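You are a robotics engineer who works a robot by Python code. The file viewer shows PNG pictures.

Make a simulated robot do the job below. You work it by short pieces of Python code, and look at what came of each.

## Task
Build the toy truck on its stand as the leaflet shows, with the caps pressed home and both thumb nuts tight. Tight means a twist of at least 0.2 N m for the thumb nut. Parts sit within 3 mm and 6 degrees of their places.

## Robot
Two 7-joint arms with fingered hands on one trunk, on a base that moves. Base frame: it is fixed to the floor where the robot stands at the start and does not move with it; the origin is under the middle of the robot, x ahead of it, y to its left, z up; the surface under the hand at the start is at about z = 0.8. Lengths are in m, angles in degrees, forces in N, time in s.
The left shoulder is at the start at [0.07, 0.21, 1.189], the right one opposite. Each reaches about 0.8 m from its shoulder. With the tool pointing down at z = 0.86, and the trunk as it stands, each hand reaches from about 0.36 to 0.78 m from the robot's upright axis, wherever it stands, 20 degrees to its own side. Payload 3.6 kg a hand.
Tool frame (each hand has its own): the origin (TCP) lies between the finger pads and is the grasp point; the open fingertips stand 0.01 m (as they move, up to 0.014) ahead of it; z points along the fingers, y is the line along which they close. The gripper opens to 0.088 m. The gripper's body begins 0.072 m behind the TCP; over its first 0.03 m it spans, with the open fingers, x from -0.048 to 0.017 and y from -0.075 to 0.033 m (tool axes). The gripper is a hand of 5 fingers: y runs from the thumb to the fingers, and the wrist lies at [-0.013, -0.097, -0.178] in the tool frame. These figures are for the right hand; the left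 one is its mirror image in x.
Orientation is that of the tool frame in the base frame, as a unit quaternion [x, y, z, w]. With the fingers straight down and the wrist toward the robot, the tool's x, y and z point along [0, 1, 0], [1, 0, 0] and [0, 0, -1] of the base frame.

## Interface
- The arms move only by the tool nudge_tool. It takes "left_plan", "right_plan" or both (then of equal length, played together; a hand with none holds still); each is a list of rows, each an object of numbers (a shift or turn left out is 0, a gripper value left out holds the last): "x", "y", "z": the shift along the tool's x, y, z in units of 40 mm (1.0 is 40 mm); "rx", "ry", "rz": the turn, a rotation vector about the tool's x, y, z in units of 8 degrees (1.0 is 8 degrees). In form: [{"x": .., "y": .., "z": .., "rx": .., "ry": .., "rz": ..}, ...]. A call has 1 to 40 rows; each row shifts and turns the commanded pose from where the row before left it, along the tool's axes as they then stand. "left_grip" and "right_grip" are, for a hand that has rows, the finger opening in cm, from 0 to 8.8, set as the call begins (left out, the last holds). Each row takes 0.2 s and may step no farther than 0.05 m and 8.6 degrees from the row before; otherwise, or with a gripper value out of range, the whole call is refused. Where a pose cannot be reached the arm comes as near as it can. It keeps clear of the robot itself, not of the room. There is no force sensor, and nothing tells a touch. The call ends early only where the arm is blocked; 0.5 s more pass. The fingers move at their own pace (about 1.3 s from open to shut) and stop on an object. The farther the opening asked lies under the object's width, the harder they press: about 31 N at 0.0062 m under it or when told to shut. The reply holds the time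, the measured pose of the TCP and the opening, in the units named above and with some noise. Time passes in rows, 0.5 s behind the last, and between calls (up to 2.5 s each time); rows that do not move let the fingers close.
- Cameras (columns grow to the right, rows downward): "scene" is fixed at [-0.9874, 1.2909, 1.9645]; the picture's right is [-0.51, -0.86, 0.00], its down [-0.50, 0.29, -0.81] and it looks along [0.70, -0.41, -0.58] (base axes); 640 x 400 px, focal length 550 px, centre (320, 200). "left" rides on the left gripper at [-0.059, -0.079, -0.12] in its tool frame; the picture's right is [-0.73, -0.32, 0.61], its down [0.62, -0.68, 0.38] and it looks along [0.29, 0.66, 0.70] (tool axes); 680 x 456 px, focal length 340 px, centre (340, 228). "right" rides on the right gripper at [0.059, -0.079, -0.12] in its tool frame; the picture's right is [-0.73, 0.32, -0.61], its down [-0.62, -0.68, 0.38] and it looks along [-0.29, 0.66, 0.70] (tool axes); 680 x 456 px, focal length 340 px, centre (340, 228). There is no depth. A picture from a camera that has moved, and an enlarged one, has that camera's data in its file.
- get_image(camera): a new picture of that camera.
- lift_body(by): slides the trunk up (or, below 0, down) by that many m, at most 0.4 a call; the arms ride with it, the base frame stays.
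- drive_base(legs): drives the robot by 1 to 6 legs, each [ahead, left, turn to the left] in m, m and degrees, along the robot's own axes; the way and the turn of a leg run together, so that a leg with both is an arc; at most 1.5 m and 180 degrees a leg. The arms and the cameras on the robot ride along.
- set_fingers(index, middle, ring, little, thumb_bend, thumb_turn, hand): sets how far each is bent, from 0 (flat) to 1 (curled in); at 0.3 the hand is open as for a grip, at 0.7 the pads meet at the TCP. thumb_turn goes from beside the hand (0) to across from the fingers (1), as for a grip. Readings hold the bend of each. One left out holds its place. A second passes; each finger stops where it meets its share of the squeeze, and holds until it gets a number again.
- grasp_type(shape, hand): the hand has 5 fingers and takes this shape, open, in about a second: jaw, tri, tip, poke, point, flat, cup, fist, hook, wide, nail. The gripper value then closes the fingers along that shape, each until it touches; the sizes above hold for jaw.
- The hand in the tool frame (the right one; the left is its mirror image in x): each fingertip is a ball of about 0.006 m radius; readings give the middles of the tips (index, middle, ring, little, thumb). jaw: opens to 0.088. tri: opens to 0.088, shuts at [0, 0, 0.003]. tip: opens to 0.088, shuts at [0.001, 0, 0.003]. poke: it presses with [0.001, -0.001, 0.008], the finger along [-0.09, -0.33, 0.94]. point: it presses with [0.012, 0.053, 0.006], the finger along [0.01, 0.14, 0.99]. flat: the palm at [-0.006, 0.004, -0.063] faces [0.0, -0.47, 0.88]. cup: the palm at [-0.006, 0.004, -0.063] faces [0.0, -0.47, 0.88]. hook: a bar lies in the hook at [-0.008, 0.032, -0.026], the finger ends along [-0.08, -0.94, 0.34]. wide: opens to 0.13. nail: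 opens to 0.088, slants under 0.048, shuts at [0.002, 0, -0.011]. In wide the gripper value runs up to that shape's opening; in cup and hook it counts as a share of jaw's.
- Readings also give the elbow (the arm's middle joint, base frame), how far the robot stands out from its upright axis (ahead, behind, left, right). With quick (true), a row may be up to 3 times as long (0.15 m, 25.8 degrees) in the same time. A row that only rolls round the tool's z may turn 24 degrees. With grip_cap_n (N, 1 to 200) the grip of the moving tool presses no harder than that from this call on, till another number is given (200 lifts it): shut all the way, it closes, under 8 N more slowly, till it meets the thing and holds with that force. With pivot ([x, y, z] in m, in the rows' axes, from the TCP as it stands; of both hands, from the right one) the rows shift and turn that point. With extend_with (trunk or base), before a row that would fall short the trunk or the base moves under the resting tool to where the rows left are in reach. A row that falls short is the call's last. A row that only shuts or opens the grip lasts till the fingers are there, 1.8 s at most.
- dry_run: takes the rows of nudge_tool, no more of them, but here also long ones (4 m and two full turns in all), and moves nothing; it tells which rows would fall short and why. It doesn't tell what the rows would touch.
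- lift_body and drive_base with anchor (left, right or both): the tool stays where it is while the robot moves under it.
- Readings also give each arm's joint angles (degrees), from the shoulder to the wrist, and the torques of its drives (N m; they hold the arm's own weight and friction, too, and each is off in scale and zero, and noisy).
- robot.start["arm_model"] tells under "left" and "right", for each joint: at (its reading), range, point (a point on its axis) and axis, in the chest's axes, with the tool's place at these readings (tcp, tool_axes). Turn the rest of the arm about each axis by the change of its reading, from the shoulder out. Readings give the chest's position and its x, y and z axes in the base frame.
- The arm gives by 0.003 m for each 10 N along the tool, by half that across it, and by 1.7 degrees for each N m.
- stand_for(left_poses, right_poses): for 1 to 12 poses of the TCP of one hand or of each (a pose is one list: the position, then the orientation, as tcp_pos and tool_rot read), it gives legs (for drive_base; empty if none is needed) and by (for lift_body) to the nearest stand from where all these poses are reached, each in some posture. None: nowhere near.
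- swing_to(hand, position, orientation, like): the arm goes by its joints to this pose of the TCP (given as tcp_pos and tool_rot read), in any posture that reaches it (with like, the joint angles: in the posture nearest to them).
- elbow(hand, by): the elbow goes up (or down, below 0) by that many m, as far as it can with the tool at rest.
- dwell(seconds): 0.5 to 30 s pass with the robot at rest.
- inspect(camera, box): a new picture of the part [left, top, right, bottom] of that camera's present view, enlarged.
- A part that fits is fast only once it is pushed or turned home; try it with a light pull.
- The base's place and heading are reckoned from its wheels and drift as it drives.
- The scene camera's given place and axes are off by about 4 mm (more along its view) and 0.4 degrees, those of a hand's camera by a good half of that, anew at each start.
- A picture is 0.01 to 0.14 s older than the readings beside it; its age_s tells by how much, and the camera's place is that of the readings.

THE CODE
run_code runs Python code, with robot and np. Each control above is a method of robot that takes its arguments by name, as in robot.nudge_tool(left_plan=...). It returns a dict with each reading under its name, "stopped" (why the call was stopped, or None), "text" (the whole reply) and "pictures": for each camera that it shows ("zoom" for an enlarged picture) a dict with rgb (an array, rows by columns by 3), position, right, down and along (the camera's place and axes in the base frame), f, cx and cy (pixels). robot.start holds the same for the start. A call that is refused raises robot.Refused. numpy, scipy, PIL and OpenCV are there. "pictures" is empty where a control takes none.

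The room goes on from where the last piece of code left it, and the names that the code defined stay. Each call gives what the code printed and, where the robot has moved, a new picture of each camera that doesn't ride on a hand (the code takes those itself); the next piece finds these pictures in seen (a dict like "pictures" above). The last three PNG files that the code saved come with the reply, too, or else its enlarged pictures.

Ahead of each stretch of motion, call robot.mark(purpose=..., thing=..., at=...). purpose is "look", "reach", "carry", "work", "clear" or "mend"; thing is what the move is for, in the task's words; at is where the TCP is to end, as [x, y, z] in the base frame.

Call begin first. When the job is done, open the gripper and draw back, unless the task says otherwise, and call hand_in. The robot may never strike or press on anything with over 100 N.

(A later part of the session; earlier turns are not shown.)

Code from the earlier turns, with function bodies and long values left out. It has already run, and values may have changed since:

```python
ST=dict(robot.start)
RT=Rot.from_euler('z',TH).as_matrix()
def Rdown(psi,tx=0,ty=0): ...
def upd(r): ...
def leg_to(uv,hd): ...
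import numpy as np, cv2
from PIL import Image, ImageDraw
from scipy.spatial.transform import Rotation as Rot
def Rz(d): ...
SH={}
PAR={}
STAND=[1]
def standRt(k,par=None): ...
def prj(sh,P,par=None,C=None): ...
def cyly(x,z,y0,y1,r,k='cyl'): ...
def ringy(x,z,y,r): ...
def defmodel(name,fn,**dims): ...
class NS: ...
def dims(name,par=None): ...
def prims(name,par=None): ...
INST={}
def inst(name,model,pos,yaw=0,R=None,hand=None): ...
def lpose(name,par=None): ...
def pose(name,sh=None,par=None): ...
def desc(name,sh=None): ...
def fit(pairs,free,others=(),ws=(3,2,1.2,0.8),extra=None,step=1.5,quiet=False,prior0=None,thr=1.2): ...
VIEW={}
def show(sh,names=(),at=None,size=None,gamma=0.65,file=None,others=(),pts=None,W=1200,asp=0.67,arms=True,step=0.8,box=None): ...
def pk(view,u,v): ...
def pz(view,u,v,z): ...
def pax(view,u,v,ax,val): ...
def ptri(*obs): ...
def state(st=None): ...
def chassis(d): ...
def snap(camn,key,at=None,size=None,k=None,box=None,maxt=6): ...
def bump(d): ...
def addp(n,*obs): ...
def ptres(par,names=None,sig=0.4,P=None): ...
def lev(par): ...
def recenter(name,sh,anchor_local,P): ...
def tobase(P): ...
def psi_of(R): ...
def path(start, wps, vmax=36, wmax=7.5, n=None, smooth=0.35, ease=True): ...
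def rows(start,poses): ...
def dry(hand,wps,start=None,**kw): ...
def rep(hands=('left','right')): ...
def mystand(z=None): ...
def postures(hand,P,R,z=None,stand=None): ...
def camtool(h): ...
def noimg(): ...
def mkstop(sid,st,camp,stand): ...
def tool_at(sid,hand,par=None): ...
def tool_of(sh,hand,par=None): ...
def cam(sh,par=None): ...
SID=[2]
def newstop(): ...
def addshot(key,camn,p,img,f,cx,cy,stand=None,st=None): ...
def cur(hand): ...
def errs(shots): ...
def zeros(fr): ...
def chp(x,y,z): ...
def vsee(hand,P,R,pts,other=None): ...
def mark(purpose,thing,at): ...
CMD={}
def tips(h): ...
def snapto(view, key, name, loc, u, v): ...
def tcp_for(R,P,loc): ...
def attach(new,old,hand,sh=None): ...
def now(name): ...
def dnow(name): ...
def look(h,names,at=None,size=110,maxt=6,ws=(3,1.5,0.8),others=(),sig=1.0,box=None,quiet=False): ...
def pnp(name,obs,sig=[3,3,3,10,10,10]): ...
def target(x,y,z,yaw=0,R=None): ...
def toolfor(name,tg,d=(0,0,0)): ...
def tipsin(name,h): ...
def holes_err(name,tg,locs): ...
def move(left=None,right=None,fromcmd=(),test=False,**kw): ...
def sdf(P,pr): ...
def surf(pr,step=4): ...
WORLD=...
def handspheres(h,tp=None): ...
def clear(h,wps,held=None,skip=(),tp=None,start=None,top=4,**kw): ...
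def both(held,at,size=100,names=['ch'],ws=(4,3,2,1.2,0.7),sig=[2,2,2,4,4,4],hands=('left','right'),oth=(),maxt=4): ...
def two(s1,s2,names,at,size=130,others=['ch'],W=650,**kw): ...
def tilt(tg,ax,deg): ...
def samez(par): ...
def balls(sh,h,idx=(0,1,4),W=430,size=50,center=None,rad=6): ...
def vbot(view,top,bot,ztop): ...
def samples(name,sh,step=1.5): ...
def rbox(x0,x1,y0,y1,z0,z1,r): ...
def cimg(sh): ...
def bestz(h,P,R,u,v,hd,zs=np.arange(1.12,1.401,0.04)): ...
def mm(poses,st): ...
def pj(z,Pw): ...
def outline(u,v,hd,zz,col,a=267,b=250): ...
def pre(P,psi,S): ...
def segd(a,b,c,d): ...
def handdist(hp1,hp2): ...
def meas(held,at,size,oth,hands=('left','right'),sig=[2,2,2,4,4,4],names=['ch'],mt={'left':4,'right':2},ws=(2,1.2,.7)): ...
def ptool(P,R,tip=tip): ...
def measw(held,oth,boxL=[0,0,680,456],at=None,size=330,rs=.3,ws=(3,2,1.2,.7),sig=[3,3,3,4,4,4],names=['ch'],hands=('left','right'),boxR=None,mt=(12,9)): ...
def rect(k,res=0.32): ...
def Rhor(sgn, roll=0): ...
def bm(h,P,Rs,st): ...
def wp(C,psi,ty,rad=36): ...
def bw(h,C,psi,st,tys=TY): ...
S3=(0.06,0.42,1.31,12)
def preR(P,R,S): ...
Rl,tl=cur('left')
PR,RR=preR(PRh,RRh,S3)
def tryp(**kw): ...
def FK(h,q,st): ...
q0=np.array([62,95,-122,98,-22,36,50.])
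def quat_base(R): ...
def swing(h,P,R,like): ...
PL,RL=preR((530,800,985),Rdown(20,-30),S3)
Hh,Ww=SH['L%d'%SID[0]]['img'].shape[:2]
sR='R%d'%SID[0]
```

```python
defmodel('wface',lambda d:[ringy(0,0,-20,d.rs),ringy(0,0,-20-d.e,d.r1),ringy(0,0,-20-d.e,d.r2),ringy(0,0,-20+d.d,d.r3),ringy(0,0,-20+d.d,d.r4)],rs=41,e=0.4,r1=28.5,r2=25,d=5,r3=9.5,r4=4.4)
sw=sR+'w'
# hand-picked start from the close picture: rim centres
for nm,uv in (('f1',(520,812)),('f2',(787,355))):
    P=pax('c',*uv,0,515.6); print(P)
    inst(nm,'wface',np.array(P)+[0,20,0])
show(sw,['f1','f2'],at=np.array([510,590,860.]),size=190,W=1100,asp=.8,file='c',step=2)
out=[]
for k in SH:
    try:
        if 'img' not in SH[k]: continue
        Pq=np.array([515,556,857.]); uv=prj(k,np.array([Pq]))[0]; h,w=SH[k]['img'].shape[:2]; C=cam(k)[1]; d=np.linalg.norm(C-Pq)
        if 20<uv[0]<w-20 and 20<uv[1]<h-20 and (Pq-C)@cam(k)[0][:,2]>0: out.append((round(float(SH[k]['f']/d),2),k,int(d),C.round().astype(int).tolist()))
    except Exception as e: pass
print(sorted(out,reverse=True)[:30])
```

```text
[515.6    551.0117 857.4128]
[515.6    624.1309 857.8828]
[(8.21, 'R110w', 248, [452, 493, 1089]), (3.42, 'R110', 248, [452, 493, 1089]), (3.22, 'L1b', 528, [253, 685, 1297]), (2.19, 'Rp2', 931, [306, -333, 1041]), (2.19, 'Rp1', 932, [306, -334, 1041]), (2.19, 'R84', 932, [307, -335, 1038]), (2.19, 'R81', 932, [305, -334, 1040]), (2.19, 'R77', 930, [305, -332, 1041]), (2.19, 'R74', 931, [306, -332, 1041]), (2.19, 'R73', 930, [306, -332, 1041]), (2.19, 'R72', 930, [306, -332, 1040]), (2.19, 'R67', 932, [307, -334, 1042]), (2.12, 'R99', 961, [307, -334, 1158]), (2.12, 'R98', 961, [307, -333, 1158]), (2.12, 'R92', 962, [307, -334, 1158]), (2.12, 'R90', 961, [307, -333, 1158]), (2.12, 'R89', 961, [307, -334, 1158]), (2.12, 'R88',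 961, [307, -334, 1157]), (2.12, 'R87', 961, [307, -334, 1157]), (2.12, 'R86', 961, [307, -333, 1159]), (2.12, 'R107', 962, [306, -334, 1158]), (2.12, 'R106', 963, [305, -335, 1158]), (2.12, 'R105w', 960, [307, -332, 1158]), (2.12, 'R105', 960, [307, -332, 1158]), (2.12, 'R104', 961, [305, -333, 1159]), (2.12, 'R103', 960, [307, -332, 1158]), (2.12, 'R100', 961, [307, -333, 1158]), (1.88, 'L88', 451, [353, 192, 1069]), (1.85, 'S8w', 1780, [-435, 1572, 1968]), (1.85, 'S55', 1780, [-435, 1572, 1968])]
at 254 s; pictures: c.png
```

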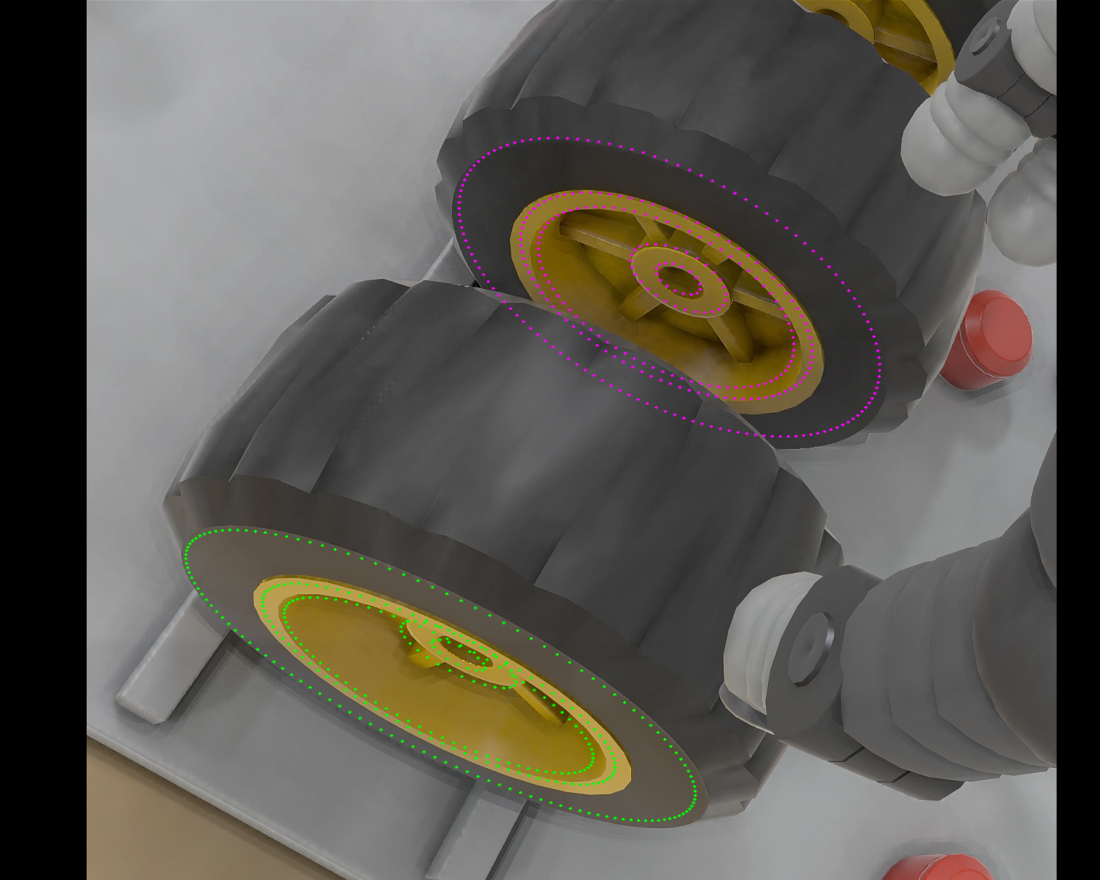

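```python
defmodel('wface',lambda d:[ringy(0,0,-20,d.rs),ringy(0,0,-20-d.e,d.r1),ringy(0,0,-20-d.e,d.r2),ringy(0,0,-20+d.d,d.r3),ringy(0,0,-20+d.d,d.r4),cyly(0,0,-13,17,47.5,'ocyl')],rs=42.3,e=0.4,r1=30.7,r2=27.3,d=5.5,r3=9.5,r4=4.4)
inst('f1','wface',np.array([515.6,571,857.2])); inst('f2','wface',np.array([515.6,643.6,857.2]))
fit([('f1',sw),('f2',sw)],{'pose_f1':[3,3,.3,1,.01,1],'pose_f2':[3,3,.3,1,.01,1]},ws=(2.5,1.5,1),others=['f1','f2'])
fr={'pose_f1':[3,3,3,1,.01,1],'pose_f2':[3,3,3,1,.01,1],'shape_wface':[1,.3,1,1,2,1,.5],'stand3':[3,3,.01]}
fit([('f1',sw),('f2',sw),('f1','R67'),('f1','L88'),('f1','R105w'),('capA',sR),('capB',sR)],fr,ws=(2.5,1.5,1,.7),others=['f1','f2','dkh'])
print({k:round(float(v),2) for k,v in vars(dims('wface')).items()},desc('f1'),desc('f2'),PAR['stand3'],sep='\n')
a=show(sw,['f1','f2'],at=np.array([510,585,860.]),size=150,W=760,asp=.9,file=False,step=2); b=show('L88',['f1'],at=np.array([515,551,857.]),size=110,W=600,asp=1.14,file=False,step=2); h=min(len(a),len(b)); Image.fromarray(np.hstack([a[:h],b[:h]])).save('c.png')
print([(k,prj(k,np.array([[515,814,857.]]))[0].round()) for k in SH if k.startswith('S')][:20])
```

```text
f1/R110w n=436/476 med=0.11 in0.3=78%
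  f2/R110w n=366/392 med=0.18 in0.3=65%
  f1/R110w n=434/478 med=0.02 in0.3=98%
  f2/R110w n=365/400 med=0.03 in0.3=96%
  f1/R67 n=446/478 med=0.46 in0.3=30%
  f1/L88 n=310/321 med=0.09 in0.3=94%
  f1/R105w n=63/67 med=0.28 in0.3=53%
  capA/R110 n=113/119 med=0.40 in0.3=35%
  capB/R110 n=114/119 med=0.30 in0.3=48%
{'rs': 42.83, 'e': 0.5, 'r1': 30.89, 'r2': 26.75, 'd': 5.97, 'r3': 9.95, 'r4': 4.46}
f1: [516.1  571.75 855.73]  rx -0.08 ry -0.00 yaw -0.19
f2: [516.47 644.6  855.36]  rx -0.06 ry -0.00 yaw -0.18
[-3.47    1.8051  0.2663]
[('S0a', array([-544.,  691.])), ('S0b', array([-811., 1058.])), ('S0c', array([-1045.,   833.])), ('S0', array([224., 274.])), ('Sm0', array([256., 295.])), ('Sm1', array([-64., 135.])), ('Sm2', array([-211.,  524.])), ('Sm3', array([-264.,  455.])), ('S0d', array([-809., 1150.])), ('S0e', array([-691.,  158.])), ('S0f', array([-165.,  -45.])), ('S0g', array([-818.,  482.])), ('S0h', array([-1449.,  1219.])), ('S0hand', array([-285., 1119.])), ('S0hand2', array([-752., 1247.])), ('S2', array([-25., 773.])), ('S2_', array([224., 274.])), ('S4', array([-175.,  179.])), ('S4_', array([224., 274.])), ('S5', array([-151.,  155.]))]
at 254 s; pictures: c.png
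```

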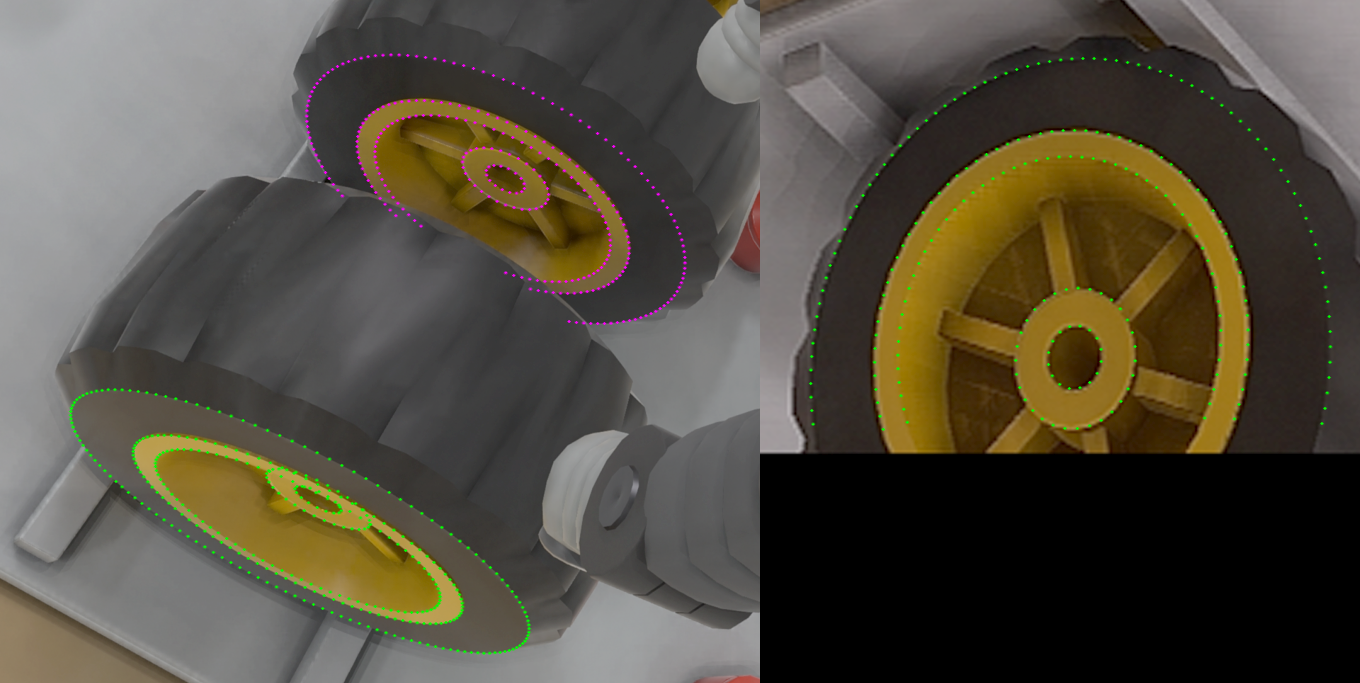

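```python
P4=np.array([516.5,790.3,855.5]); snap('scene','Sw4',at=P4+[0,10,0],size=170,maxt=1)
defmodel('wback',lambda d:[ringy(0,0,d.w,42.8),ringy(0,0,d.w+.5,30.9),ringy(0,0,d.w+.5,26.75),ringy(0,0,d.w-d.d,9.95),ringy(0,0,d.w-d.d,4.46)],w=20,d=6)
inst('b4','wback',P4); inst('f4','wface',P4); inst('f3','wface',P4-[0,72.85,0])
a=show('Sw4',['b4','f3','capA'],at=P4+[0,0,0],size=170,W=700,asp=.9,file=False,step=3,arms=False)
b=show('L1b',['b4'],at=P4+[0,0,0],size=170,W=700,asp=.9,file=False,step=3); h=min(len(a),len(b)); Image.fromarray(np.hstack([a[:h],b[:h]])).save('c.png')
```

```text
at 254 s; pictures: c.png
```

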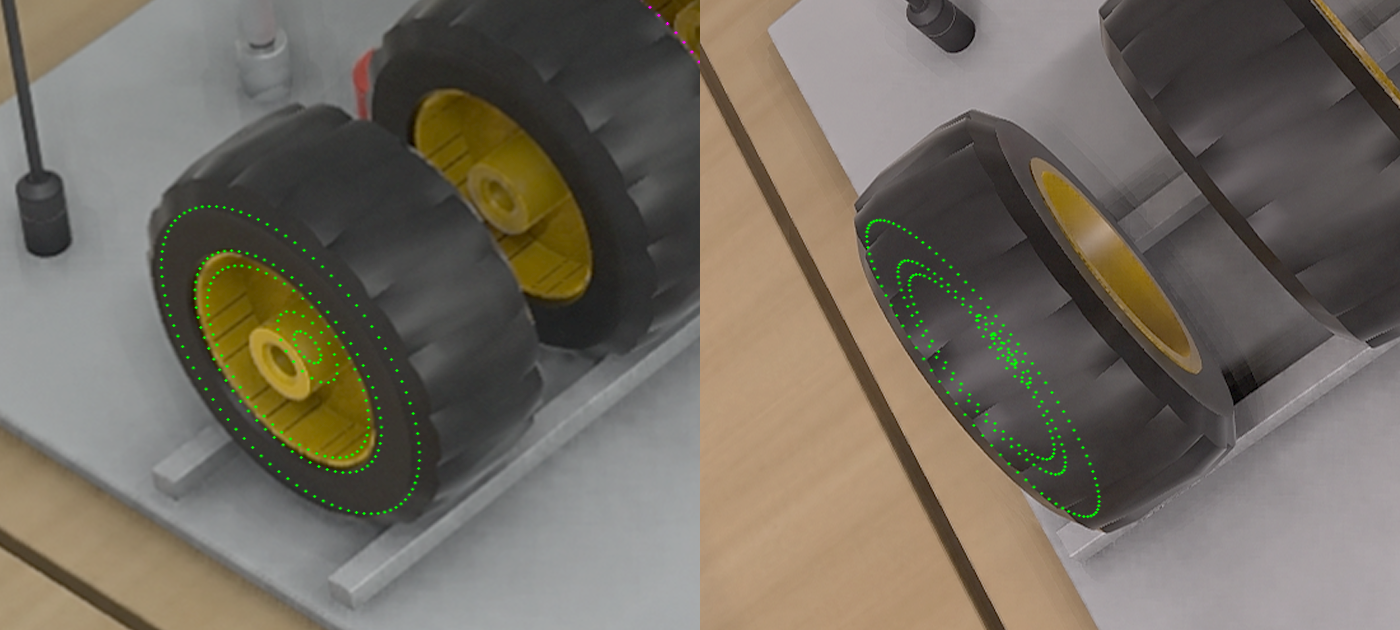

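```python
defmodel('wback',lambda d:[ringy(0,0,d.w,42.8),ringy(0,0,d.w+.3,d.r1),ringy(0,0,d.h,9.95),ringy(0,0,d.h,d.rb)],w=21,r1=29.5,h=22.5,rb=5.2)
inst('b4','wback',P4); fit([('b4','Sw4')],{'shape_wback':[2,1,2,1],'pose_b4':[1,.01,1,.01,.01,.01]},ws=(3,2,1.2)); print(vars(dims('wback')),desc('b4'))
defmodel('wobs',lambda d:[cyly(0,0,-16,17,49.5),cyly(0,0,-20.3,21.3,43),cyly(0,0,20,22.5,10)])
for i in range(4): inst('w%d'%(i+1),'wobs',np.array([516.3,571.75+72.85*i,855.5]))
def wgrip(name,psi,ty,rad=38.5,mid=0.5):
    R_,t_=pose(name); R=Rdown(psi,0,ty); return t_+R_@[0,mid,0]-rad*R[:,2],R
for ty in (-35,-45,-55):
    PLg,RLg=wgrip('w4',90,ty); print(ty,postures('left',PLg,RLg))
    w=[(PLg+[-8,0,50],RLg),(PLg,RLg,14)]
    print(tryp(left=w,wmax=8)); clear('left',w,top=3,tp=np.array([[-7,33,3],[7,33,3],[21,-5,-47],[32,-8,-50],[0,-33,2.5]])/1000)
show('Sw4',['b4'],at=P4+[0,10,0],size=130,W=600,asp=1,file='c',step=3,arms=False)
```

```text
b4/Sw4 n=350/366 med=0.49 in0.3=36%
{'w': np.float64(21.232835417865218), 'r1': np.float64(29.168549145900858), 'h': np.float64(22.561228473837016), 'rb': np.float64(5.888244130889124)} b4: [517.   790.3  856.07]  rx 0.00 ry -0.00 yaw 0.00
-35 m17 q[-4, -5, 3, 104, -36, -61, 92] el[137, 606, 1006]
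      m3 q[81, 38, -138, 104, 22, -78, -165] el[378, 805, 1252]
      m17 q[-4, -5, 3, 104, 144, 61, -88] el[137, 606, 1006]
      m3 q[81, 38, -138, 104, -158, 78, 15] el[378, 805, 1252]
OK n=15 
clear: hand-w4 5.9 @43/45 [0.0, -33.0, 2.0]; hand-w3 11.4 @45/45 [-0.0, -34.0, -7.0]; hand-table 68.4 @45/45 [7.0, 33.0, 3.0]
-45 m26 q[-9, 5, -4, 104, -37, -54, 112] el[110, 654, 1006]
      m21 q[-9, 0, 0, 104, 142, 51, -73] el[109, 632, 1006]
OK n=15 
clear: hand-w4 5.9 @46/48 [0.0, -33.0, 2.0]; hand-w3 11.4 @48/48 [-0.0, -34.0, -7.0]; hand-table 63.5 @48/48 [7.0, 33.0, 3.0]
-55 m32 q[-12, 9, -8, 101, -46, -46, 132] el[93, 678, 1011]
      m29 q[-12, 9, -8, 101, 134, 46, -48] el[93, 678, 1011]
OK n=16 
clear: hand-w4 5.9 @46/48 [0.0, -33.0, 2.0]; hand-w3 11.4 @48/48 [-0.0, -34.0, -7.0]; hand-table 53.2 @48/48 [34.0, 14.0, -31.0]
at 254 s; pictures: scene, c.png
```

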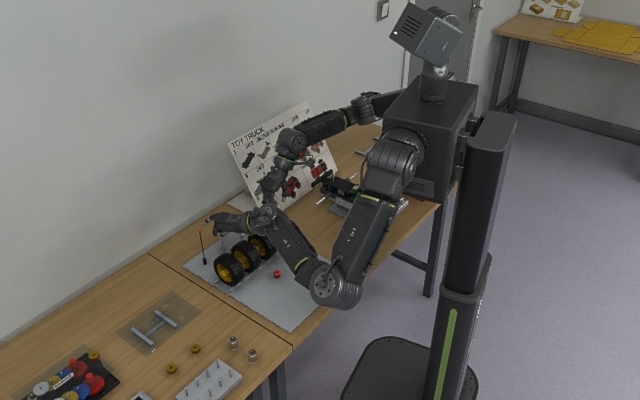

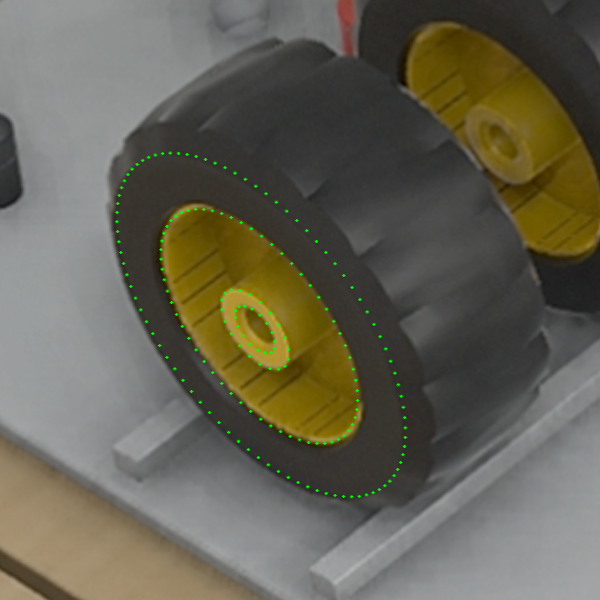

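```python
upd(robot.grasp_type(shape='tri',hand='left')); newstop()
PLg,RLg=wgrip('w4',90,-45,39.5); PRg,RRg=wgrip('w1',90,0,39.5)
wl=[(PLg+[-14,0,46],RLg),(PLg,RLg,12)]; wr=[(PRg+[0,0,30],RRg,5),(PRg,RRg,8)]
mark('reach','wheels',PRg)
move(left=wl,right=wr,lg=56,rg=56,wmax=8)
def wlook(h,face,C,size=110,maxt=6):
    s='%s%d'%(h[0].upper(),SID[0]); snap(h,s,at=C,size=size,maxt=maxt); return s
sl_=wlook('left','f4',P4+[0,-20,0]); sr_=wlook('right','f1',pose('f1')[1]+[0,-20,0])
fit([('f4',sl_)],{'pose_f4':[3,3,3,1,.01,1]},ws=(3,2,1.2,.7),others=['f3','f4']); print(desc('f4')); tipsin('f4','left')
fit([('f1',sr_)],{'err_%d_right'%SID[0]:[.1,.1,.1,2,2,2]},ws=(3,2,1.2,.7),others=['f1']); print(PAR['err_%d_right'%SID[0]]); tipsin('f1','right')
a=show(sl_,['f4'],at=P4+[0,-10,10],size=130,W=650,asp=.9,file=False,step=2); b=show(sr_,['f1'],at=pose('f1')[1]+[0,-10,10],size=130,W=650,asp=.9,file=False,step=2); h=min(len(a),len(b)); Image.fromarray(np.hstack([a[:h],b[:h]])).save('c.png')
```

```text
left rows 16 at [488.6 790.8 883. ] off [ 0.2 -0.  -0.4] deg [ 0.11 -0.22 -0.09] w 57.4 q [-7.4, 13.0, -11.4, 103.9, -35.2, -59.8, 119.9]
right rows 16 at [517.2 572.2 893.9] off [ 0.9 -0.  -1.1] deg [ 0.17 -0.1  -0.23] w 54.5 q [53.7, 18.2, -81.2, 79.4, 70.7, -45.6, -23.8]
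stop 112 t 258.3 chest z 1.3105
  f4/L112 n=315/316 med=0.02 in0.3=99%
f4: [516.96 791.1  856.4 ]  rx 0.07 ry 0.00 yaw -0.14
left tips tool [[-6.8, 34.3, 2.6], [6.4, 33.7, 2.8], [21.2, -5.6, -47.0], [0.2, -34.7, 3.0]] bend [0.45, 0.44, 0.95, 0.96, 0.44, 0.99]
tips in f4 [[-21.8, 33.9, 29.7], [-31.0, 33.3, 20.2], [-26.4, -35.1, 24.4]]
  f1/R112 n=300/301 med=0.02 in0.3=98%
[-0.0542  0.0006  0.0002 -0.2515  0.2663 -0.144 ]
right tips tool [[8.6, 34.0, 2.9], [-7.5, 32.7, 4.6], [-20.7, -5.9, -46.3], [0.6, -34.4, 2.9]] bend [0.44, 0.45, 0.95, 0.96, 0.45, 1.0]
tips in f1 [[-7.7, 34.7, 35.2], [8.4, 33.4, 33.6], [0.2, -33.7, 35.0]]
at 258 s; pictures: scene, c.png
```

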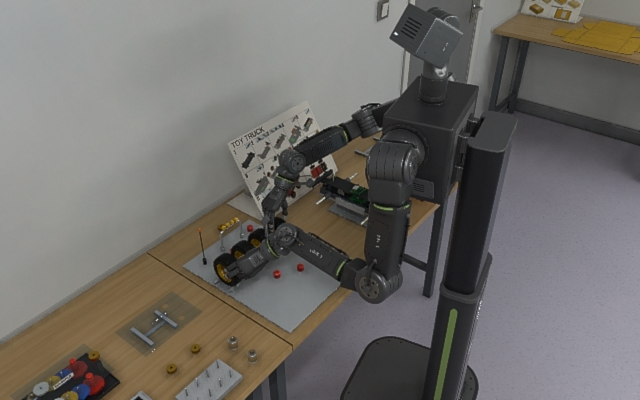

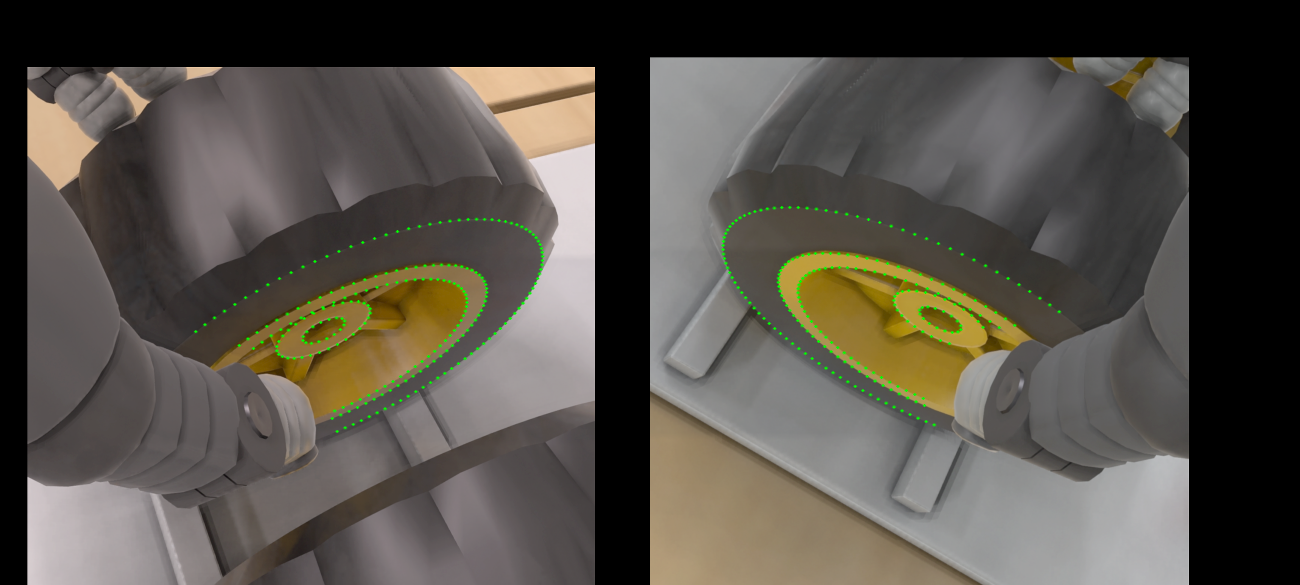

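```python
move(left=[],right=[],lg=0,rg=0,cap=26,n=0)
def grabw(h,new,face):
    attach(new,face,h); R_,t_=now(new); s=wlook(h,new,t_+R_@[0,-20,0]); fit([(new,s)],{'pose_'+new:[2,2,2,3,.01,3]},ws=(3,2,1.2,.7),others=[new]); print(dnow(new)); tipsin(new,h)
    R_,t_=lpose(new); inst(new+'o','wobs',t_,R=R_,hand=h); return s
grabw('left','hL','f4'); grabw('right','hR','f1')
WORLD.remove('w1'); WORLD.remove('w4')
def wtool(name,x,side,y,ty):
    # tool pose that puts the wheel's axis on the axle; side -1/+1; ty = wanted lean of the tool toward +u (deg)
    Rc,tc=pose('ch'); Rl,tl=lpose(name); R0=Rc@(np.eye(3) if side<0 else Rz(180)); c=Rc@np.array([x,side*y,AXZ])+tc
    zt=(R0@Rl.T)[:,2]; a=np.degrees(np.arctan2(zt[0],-zt[2])); Rw=Rot.from_rotvec(Rc[:,1]*np.radians(a-ty)).as_matrix()@R0
    R=Rw@Rl.T; return c-R@tl,R
AXZ=7.75
for ty in (0,15,30,45):
    P_,R_=wtool('hL',92,1,146,ty); print(ty,P_.round(1),R_[:,2].round(2),postures('left',P_,R_))
for ty in (-15,0,15,30):
    P_,R_=wtool('hR',92,-1,146,ty); print(ty,P_.round(1),R_[:,2].round(2),postures('right',P_,R_))
```

```text
left rows 1 at [488.8 790.6 883.2] off [ 0.3 -0.1  0.2] deg [ 0.03  0.01 -0.03] w 31.2 q [-7.3, 13.1, -11.5, 103.9, -35.2, -59.8, 119.9]
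right rows 1 at [517.1 572.2 893.9] off [ 0.1 -0.3  0.2] deg [ 0.07 -0.02 -0.  ] w 30.6 q [53.7, 18.2, -81.2, 79.4, 70.7, -45.5, -23.8]
stop 113 t 260.1 chest z 1.3105
  hL/L113 n=364/368 med=0.02 in0.3=97%
hL: [516.88 790.12 856.94] rx 0.60 ry -0.02 yaw 2.69
left tips tool [[-6.5, 22.4, 3.0], [7.8, 22.6, 3.3], [21.1, -5.9, -50.9], [0.3, -25.9, 1.9]] bend [0.54, 0.55, 0.99, 1.0, 0.55, 1.0]
tips in hL [[-20.2, 24.2, 28.6], [-30.0, 24.8, 18.2], [-28.1, -23.8, 24.9]]
  hR/R113 n=368/372 med=0.01 in0.3=97%
hR: [516.91 570.85 856.24] rx 0.45 ry -0.01 yaw 0.52
right tips tool [[8.2, 22.7, 4.2], [-7.0, 23.4, 3.1], [-19.8, -5.8, -51.3], [0.0, -24.8, 1.2]] bend [0.54, 0.54, 0.99, 1.0, 0.55, 1.0]
tips in hR [[-7.7, 24.4, 33.4], [7.5, 24.9, 34.5], [-0.1, -23.2, 36.6]]
0 [511.9 406.4 899.8] [ 0.    0.04 -1.  ] m31 q[64, 9, -95, 72, 94, -48, -49] el[404, 648, 1173]
      m31 q[64, 9, -95, 72, -86, 48, 131] el[404, 648, 1173]
15 [501.9 406.4 898.8] [ 0.26  0.04 -0.97] m38 q[58, 15, -92, 88, 64, -42, -34] el[386, 683, 1149]
      m31 q[50, 15, -81, 88, -120, 50, 141] el[364, 681, 1117]
      m4 q[93, -4, -142, 88, -142, 2, -143] el[434, 594, 1305]
30 [492.6 406.4 895.2] [ 0.5   0.04 -0.87] m41 q[54, 19, -95, 97, 34, -38, -18] el[369, 703, 1132]
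      m18 q[45, 19, -84, 97, -145, 44, 150] el[341, 703, 1099]
      m4 q[75, 12, -121, 97, -159, 27, -160] el[420, 671, 1219]
45 [484.4 406.4 889.4] [ 0.71  0.04 -0.71] m42 q[52, 20, -103, 102, 0, -38, 4] el[361, 710, 1124]
      m2 q[-2, -1, -37, 102, -161, 51, 94] el[143, 610, 1003]
      m0 q[86, -3, -145, 102, 163, 45, -111] el[432, 598, 1265]
-15 [520.8 118.1 897.8] [-0.26 -0.   -0.97] m0 q[88, 15, 142, 71, -107, -80, -152] el[420, 117, 1279]
      m20 q[74, 66, -116, 71, 144, -61, -97] el[267, -59, 1256]
      m0 q[88, 15, 142, 71, 73, 80, 28] el[420, 117, 1279]
      m20 q[74, 66, -116, 71, -36, 61, 83] el[267, -59, 1256]
0 [511.  118.1 899.1] [ 0. -0. -1.] m32 q[44, 78, -80, 88, 127, -49, -95] el[198, -82, 1247]
      m5 q[93, 13, 141, 88, 86, 75, 4] el[424, 124, 1303]
      m35 q[63, 77, -102, 88, -46, 46, 81] el[210, -82, 1262]
15 [501.3 118.1 897.9] [ 0.26 -0.   -0.97] m3 q[93, 13, 141, 99, -79, -77, 161] el[424, 124, 1304]
      m44 q[-11, 79, -24, 99, 118, -36, -101] el[141, -88, 1237]
      m3 q[93, 13, 141, 99, 101, 77, -19] el[424, 124, 1304]
      m45 q[44, 85, -87, 99, -45, 29, 69] el[169, -92, 1271]
      m0 q[-65, 113, 3, 99, -158, -24, -164] el[252, -70, 1335]
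      m0 q[-65, 118, -1, 99, 35, 26, 6] el[270, -61, 1344]
30 [492.1 118.1 894.2] [ 0.5  -0.   -0.87] m32 q[-33, 50, 15, 105, 91, -48, -106] el[47, -27, 1133]
      m32 q[-33, 50, 15, 105, -89, 48, 74] el[47, -27, 1133]
      m38 q[-26, 86, -23, 105, -21, 15, 31] el[138, -94, 1270]
      m2 q[-64, 105, 0, 105, -125, -21, 148] el[214, -85, 1320]
      m2 q[-64, 105, 0, 105, 55, 21, -32] el[214, -85, 1320]
at 260 s; pictures: scene, 1440_zoom.png, 1441_zoom.png, 1442_zoom.png
```

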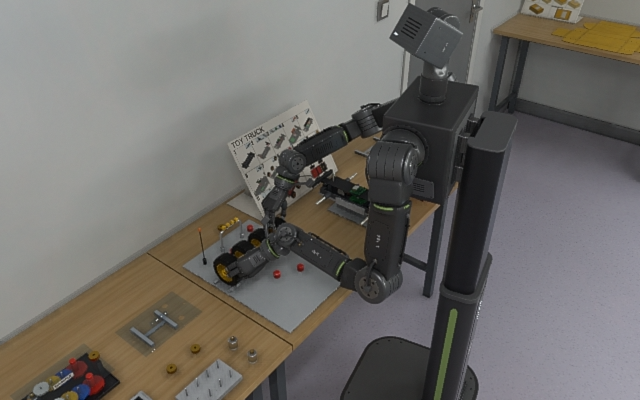

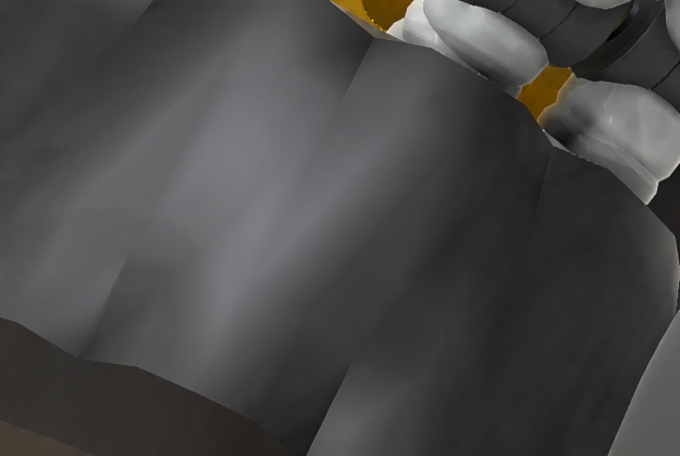

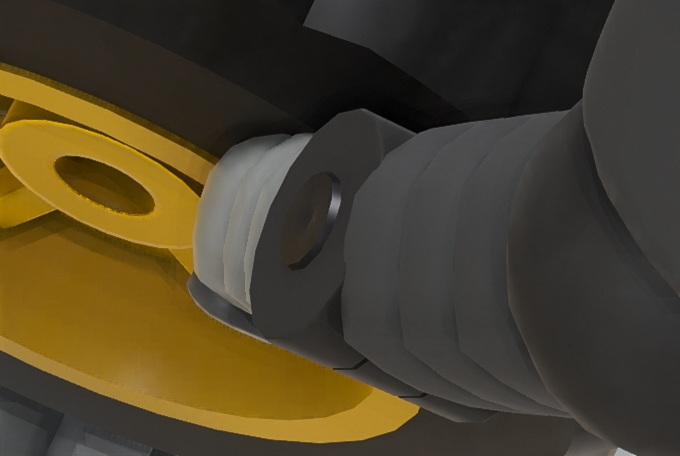

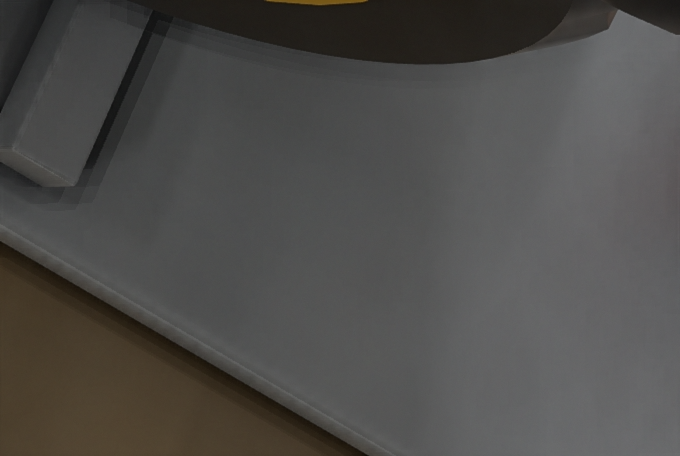

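```python
def pairdist(wl,wr,heldL=None,heldR=None,**kw):
    n=max(len(path(cur('left'),wl,**kw)),len(path(cur('right'),wr,**kw))); pl=path(cur('left'),wl,n=n,**kw); pr_=path(cur('right'),wr,n=n,**kw); out=[]
    def sph(h,held):
        C,r=handspheres(h)
        if held: Rl,tl=lpose(held); Q=surf(prims(INST[held]['model']),8)@Rl.T+tl; C=np.vstack([C,Q]); r=np.r_[r,np.zeros(len(Q))]
        return C,r
    C1,r1=sph('left',heldL); C2,r2=sph('right',heldR)
    for (R1,P1),(R2,P2) in zip(pl,pr_): out.append(int((np.linalg.norm((C1@R1.T+P1)[:,None]-(C2@R2.T+P2)[None],axis=2)-r1[:,None]-r2[None]).min()))
    return out
def carryL(x,ty=25):
    Rc,tc=cur('left'); P1,R1=wtool('hL',x,1,150,ty); P2,_=wtool('hL',x,1,162,ty)
    return [(tc+[-3,0,35],Rc,18),(tc+[0,0,115],Rc),(np.array([520,tc[1]-70,1015.]),Rdown(0,-35)),(np.array([P2[0]*.5+250,480,1000.]),R1),(P2+[0,5,40],R1),(P1,R1,14)]
def carryR(x,ty=10):
    Rc,tc=cur('right'); P1,R1=wtool('hR',x,-1,150,ty); P2,_=wtool('hR',x,-1,162,ty)
    return [(tc+[0,0,35],Rc,18),(tc+[-15,-25,125],Rc),(np.array([440,330,1030.]),R1),(np.array([440,170,1030.]),R1),(P2+[0,-5,55],R1),(P1,R1,14)]
wl=carryL(92); wr=carryR(92)
clear('left',wl,held='hLo',skip=['table'],wmax=8); clear('right',wr,held='hRo',skip=['table'],wmax=8)
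print(pairdist(wl,wr,'hLo','hRo',wmax=8)); print(tryp(left=wl,right=wr,wmax=8)); noimg()
```

```text
clear: hLo-ch 9.4 @101/102 ; hand-w3 17.5 @1/102 [0.0, -28.0, -7.0]; hLo-w2 23.7 @62/102 ; hand-ch 25.4 @102/102 [-6.0, 22.0, 3.0]
clear: hRo-ch 9.3 @74/75 ; hand-w2 15.9 @1/75 [-7.0, 33.0, -14.0]; hand-ch 24.6 @75/75 [8.0, 23.0, 4.0]; hRo-w2 30.8 @1/75 
[114, 116, 122, 132, 136, 120, 109, 111, 121, 134, 150, 168, 189, 210, 231, 252, 274, 297, 319, 326, 331, 332, 326, 318, 309, 302, 293, 278, 255, 230, 217, 209, 202, 198]
OK n=34
at 260 s; pictures: scene, none.png
```

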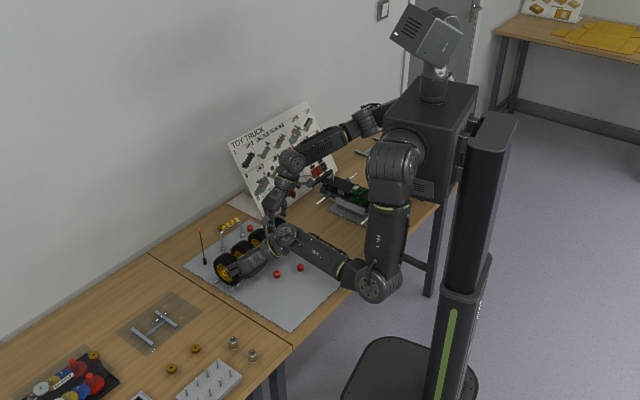

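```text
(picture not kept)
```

```python
mark('carry','wheels',wtool('hR',92,-1,93.8,10)[0])
move(left=wl[:1],right=wr[:1])
def refw(h,name,sig=[3,3,3,5,.01,5],ws=(4,3,2,1.2,.7),oth=()):
    R0,t0=lpose(name); R_,t_=now(name); s=wlook(h,name,t_+R_@[0,-20,0]); fit([(name,s)],{'pose_'+name:sig},ws=ws,others=[name]+list(oth)); R_,t_=lpose(name)
    print(name,'moved',(t_-t0).round(2),'deg',np.degrees(Rot.from_matrix(R_@R0.T).as_rotvec()).round(2)); inst(name+'o','wobs',t_,R=R_,hand=h); return s
sl_=refw('left','hL'); sr_=refw('right','hR'); tipsin('hL','left'); tipsin('hR','right')
def showpair(sl_,nl,sr_,nr,cl,cr,size=130,W=650,oth=(),**kw):
    a=show(sl_,nl,at=cl,size=size,W=W,asp=.85,file=False,step=2,others=oth,**kw); VIEW['A']=VIEW[sl_]; b=show(sr_,nr,at=cr,size=size,W=W,asp=.85,file=False,step=2,others=oth,**kw); VIEW['B']=VIEW[sr_]; h=min(len(a),len(b)); Image.fromarray(np.hstack([a[:h],b[:h]])).save('c.png')
showpair(sl_,['hL'],sr_,['hR'],now('hL')[1],now('hR')[1])
```

```text
left rows 2 at [487.4 789.9 919.5] off [ 1.6 -0.7  1.3] deg [-0.14  0.11  0.03] w 31.0 q [-7.4, 13.4, -10.5, 111.2, -32.0, -65.4, 114.6]
right rows 2 at [515.1 571.1 929.8] off [-1.9 -1.   0.9] deg [-0.27  0.28 -0.05] w 30.4 q [56.4, 20.0, -80.0, 85.1, 70.3, -49.6, -19.3]
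stop 114 t 261.1 chest z 1.3104
  hL/L114 n=364/366 med=0.02 in0.3=98%
hL moved [0. 0. 0.] deg [ 0.09 -0.    0.05]
  hR/R114 n=372/372 med=0.01 in0.3=100%
hR moved [0. 0. 0.] deg [-0.07  0.   -0.05]
left tips tool [[-6.5, 22.4, 3.0], [7.8, 22.6, 3.3], [20.9, -4.4, -54.8], [0.3, -25.9, 1.9]] bend [0.54, 0.55, 1.0, 1.0, 0.55, 1.0]
tips in hL [[-19.5, 24.4, 29.3], [-29.4, 24.9, 19.0], [-27.4, -23.7, 25.7]]
right tips tool [[8.2, 22.7, 4.2], [-7.0, 23.4, 3.1], [-20.6, -5.6, -54.1], [0.0, -24.8, 1.2]] bend [0.54, 0.54, 1.0, 1.0, 0.55, 1.0]
tips in hR [[-7.7, 24.5, 33.3], [7.5, 24.9, 34.5], [-0.2, -23.1, 36.6]]
at 261 s; pictures: scene, c.png
```

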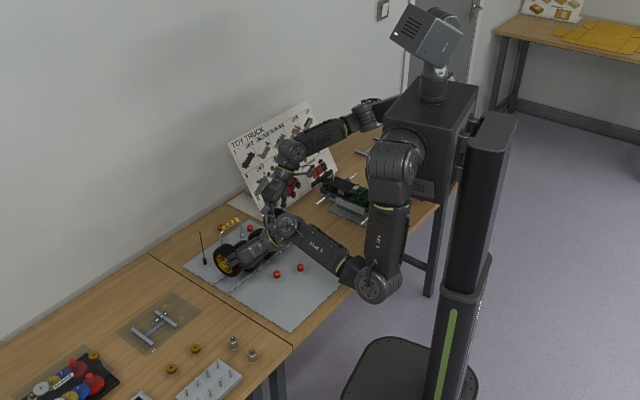

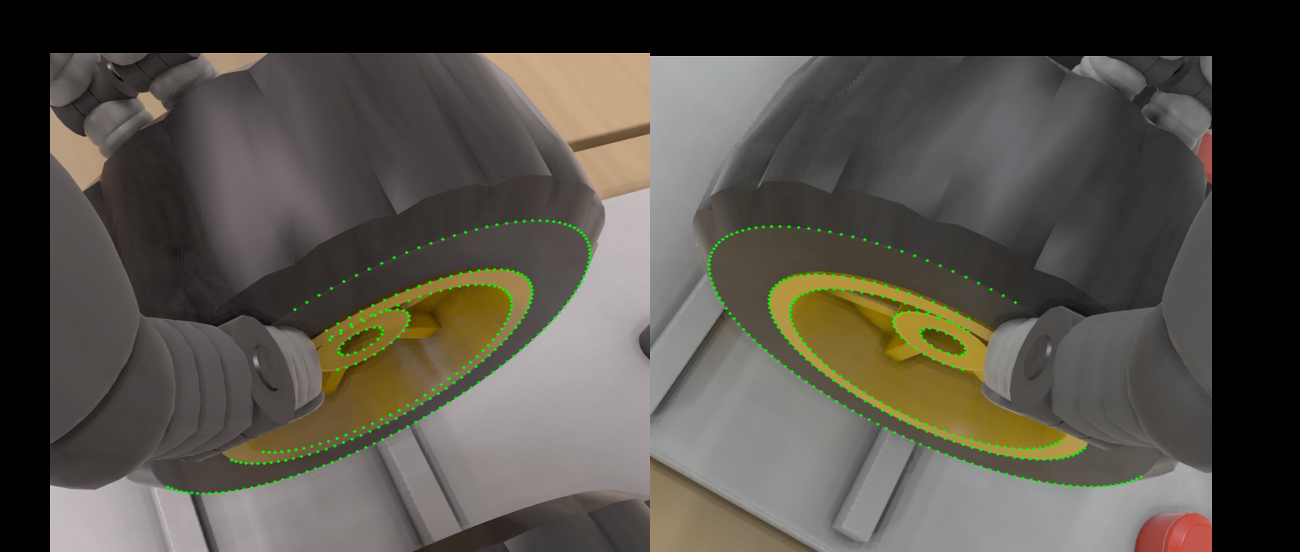

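```python
wl=wl[1:]; wr=wr[1:]
move(left=wl,right=wr,wmax=8)
OTH=['clA','motA','batA','svA','fbA','rbA','dkA','pcA']
def refw(h,name,sig=[3,3,3,5,.01,5],ws=(4,3,2,1.2,.7),oth=()):
    R0,t0=lpose(name); t0=t0.copy(); R_,t_=now(name); s=wlook(h,name,t_+R_@[0,-20,0]); fit([(name,s)],{'pose_'+name:sig},ws=ws,others=[name]+list(oth)); R_,t_=lpose(name)
    print(name,'moved',(t_-t0).round(2),'deg',np.degrees(Rot.from_matrix(R_@R0.T).as_rotvec()).round(2)); inst(name+'o','wobs',t_.copy(),R=R_,hand=h); return s
sl_=refw('left','hL',ws=(6,4,3,2,1.2,.7)); sr_=refw('right','hR')
sL,sR='L%dw'%SID[0],'R%dw'%SID[0]; snap('left',sL,box=[200,0,680,456],maxt=12); snap('right',sR,box=[0,0,480,456],maxt=12)
oth=['ch','hLo','hRo']+OTH
fit([('ch',sL),('ch',sR)],{'stand3':[4,4,.5]},ws=(5,4,3,2,1.2),others=oth); print(PAR['stand3'])
kL,kR='err_%d_left'%SID[0],'err_%d_right'%SID[0]
fit([('ch',sL),('ch',sR)],{'stand3':[4,4,.5],kL:[.15,.15,.15,.8,.8,.8],kR:[.15,.15,.15,.8,.8,.8]},ws=(2,1.2,.8),others=oth); print(PAR['stand3'],PAR[kL].round(2),PAR[kR].round(2))
def werr(name,x,side):
    Rc,tc=pose('ch'); R_,t_=now(name); o=[]
    for l in (22.5,-14): p=Rc.T@(R_@[0,l,0]+t_-tc); o.append([round(p[0]-x,2),round(side*p[1],2),round(p[2]-AXZ,2)])
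    print(name,'inner hub end (du,|y|,dz)',np.array(o[0]),'outer',np.array(o[1]))
werr('hL',92,1); werr('hR',92,-1)
Hh,Ww=SH[sL]['img'].shape[:2]; a=show(sL,['ch','hL'],box=[0,0,Ww,Hh],W=700,file=False,step=3,others=oth); Hh,Ww=SH[sR]['img'].shape[:2]; b=show(sR,['ch','hR'],box=[0,0,Ww,Hh],W=700,file=False,step=3,others=oth); h=min(len(a),len(b)); Image.fromarray(np.hstack([a[:h],b[:h]])).save('c.png')
```

```text
left rows 32 at [494.2 411.3 895.9] off [-1.3  0.9 -0.8] deg [-0.17  0.24  0.01] w 29.7 q [57.8, 18.5, -96.8, 95.2, 45.2, -37.0, -21.7]
right rows 32 at [506.8 115.6 897.3] off [ 2.3  1.5 -1.3] deg [ 0.1  -0.04  0.12] w 30.4 q [43.3, 82.7, -83.4, 95.1, 131.2, -35.8, -104.9]
stop 115 t 269.0 chest z 1.3117
  hL/L115 n=383/383 med=0.02 in0.3=99%
hL moved [-4.34 -0.68  0.18] deg [ 0.44 -0.07 -3.4 ]
  hR/R115 n=372/378 med=0.01 in0.3=100%
hR moved [ 0.05 -0.29  0.21] deg [0.26 0.   1.14]
  ch/L115w n=563/569 med=0.18 in0.3=68%
  ch/R115w n=801/811 med=0.16 in0.3=83%
[-0.8119  0.9493  0.4509]
  ch/L115w n=557/564 med=0.12 in0.3=93%
  ch/R115w n=803/813 med=0.11 in0.3=84%
[-0.7385  0.6165  0.4668] [ 0.05 -0.1  -0.04 -0.11 -0.23 -0.26] [-0.01  0.05  0.02  0.11  0.21  0.02]
hL inner hub end (du,|y|,dz) [ -0.91 128.29  -2.22] outer [ -3.09 164.72  -2.89]
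hR inner hub end (du,|y|,dz) [  5.97 126.88  -1.43] outer [  5.48 163.38  -1.49]
at 269 s; pictures: scene, c.png
```

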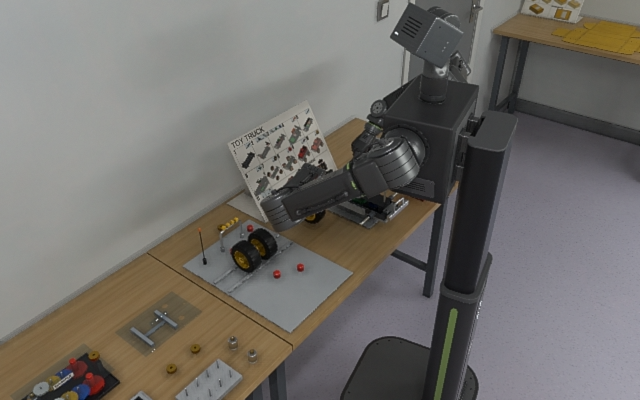

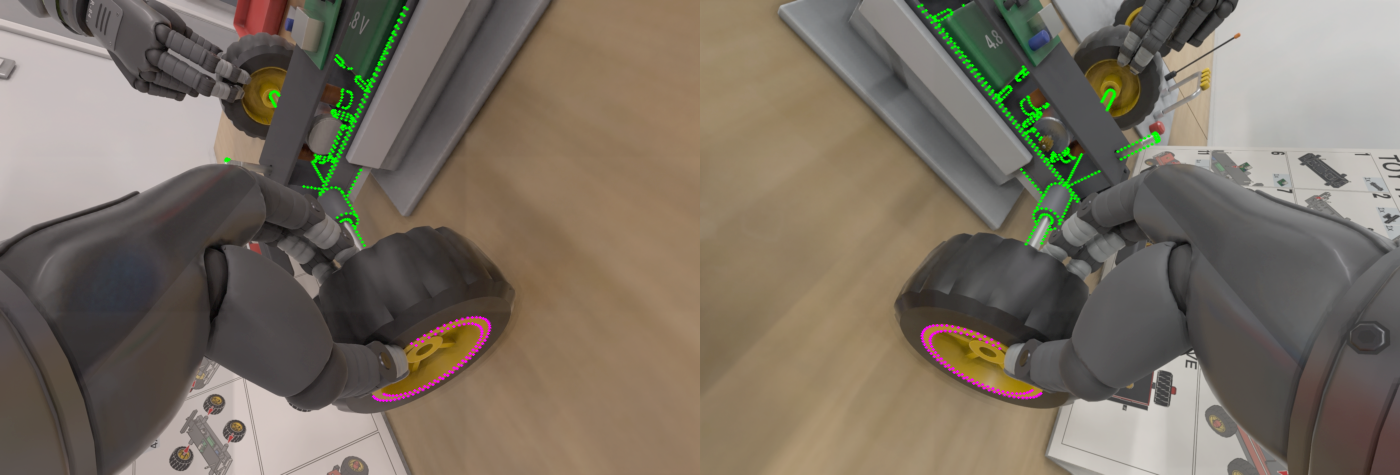

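```python
def hang(name,x,side,y):
    best=min(np.arange(-20,30,.5),key=lambda t:abs(wtool(name,x,side,y,t)[0][0]-chp(x,0,0)[0])); return float(best)
TYL,TYR=hang('hL',92,1,144.5),hang('hR',92,-1,144.5); print(TYL,TYR); TYL=max(TYL,8); TYR=max(TYR,2)
wl=[(*wtool('hL',92,1,144.5,TYL),6)]; wr=[(*wtool('hR',92,-1,144.5,TYR),4)]
move(left=wl,right=wr,wmax=5)
defmodel('wfull',lambda d:[ringy(0,0,-20,42.83),ringy(0,0,-20.5,30.89),ringy(0,0,-20.5,26.75),ringy(0,0,-14.03,9.95),ringy(0,0,-14.03,4.46)])
defmodel('wb2',lambda d:[ringy(0,0,d.w,42.83),ringy(0,0,d.w2,d.r1),ringy(0,0,d.h,9.95),ringy(0,0,d.h,d.rb)],w=21,w2=21,r1=29.4,h=22.5,rb=5.8)
def wmeas(x,hands=('left','right'),cross=True,show_=True):
    N={'left':'hL','right':'hR'}; sd={'left':1,'right':-1}; out={}
    for h in hands: refw(h,N[h])
    oth=['ch']+[N[h]+'o' for h in hands]+OTH
    for h in ('left','right'):
        s='%s%dw'%(h[0].upper(),SID[0]); snap(h,s,at=chp(x*0.5,sd[h]*10,15),size=170,maxt=9); k='err_%d_%s'%(SID[0],h)
        fit([('ch',s)],{k:[.2,.2,.2,1.5,1.5,1.5]},ws=(2.5,1.5,.8),others=oth,quiet=True); print(k,PAR[k].round(2))
    ims=[]
    for h in hands:
        werr(N[h],x,sd[h]); o='right' if h=='left' else 'left'
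        if cross:
            R_,t_=lpose(N[h]); inst(N[h]+'b','wb2',t_.copy(),R=R_,hand=h); R_,t_=now(N[h]); C=t_+R_@[0,22,0]
            s='%s%dx'%(o[0].upper(),SID[0]); snap(o,s,at=C,size=70,maxt=1); ims.append(show(s,[N[h]+'b','ch'],at=C,size=70,W=650,asp=.8,file=False,step=1.5,others=OTH))
    if ims: h=min(len(i) for i in ims); Image.fromarray(np.hstack([i[:h] for i in ims])).save('c.png')
    else: noimg()
wmeas(92)
```

```text
6.5 0.5
left rows 5 at [509.  404.6 899.8] off [-0.7  0.7 -0.5] deg [0.3  0.03 0.43] w 29.7 q [64.0, 11.3, -96.7, 79.4, 84.8, -43.0, -46.0]
right rows 5 at [508.7 118.9 900. ] off [-1.  -0.9  0.6] deg [-0.1  -0.34 -0.26] w 30.4 q [50.4, 79.6, -88.1, 91.2, 129.2, -44.3, -97.8]
stop 116 t 270.5 chest z 1.3114
  hL/L116 n=373/373 med=0.02 in0.3=98%
hL moved [ 2.14 -0.2   0.  ] deg [0.27 0.06 4.26]
  hR/R116 n=370/375 med=0.01 in0.3=100%
hR moved [-0.18 -0.01 -0.01] deg [ 0.02 -0.   -0.08]
err_116_left [-0.39 -0.15 -0.19  0.3   1.06  0.04]
err_116_right [ 0.01 -0.03  0.08  0.45  0.78 -0.89]
hL inner hub end (du,|y|,dz) [  0.25 123.76  -0.43] outer [  2.77 160.17   0.06]
hR inner hub end (du,|y|,dz) [ -0.11 122.15  -0.28] outer [ -0.18 158.65  -0.21]
at 271 s; pictures: scene, c.png
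```

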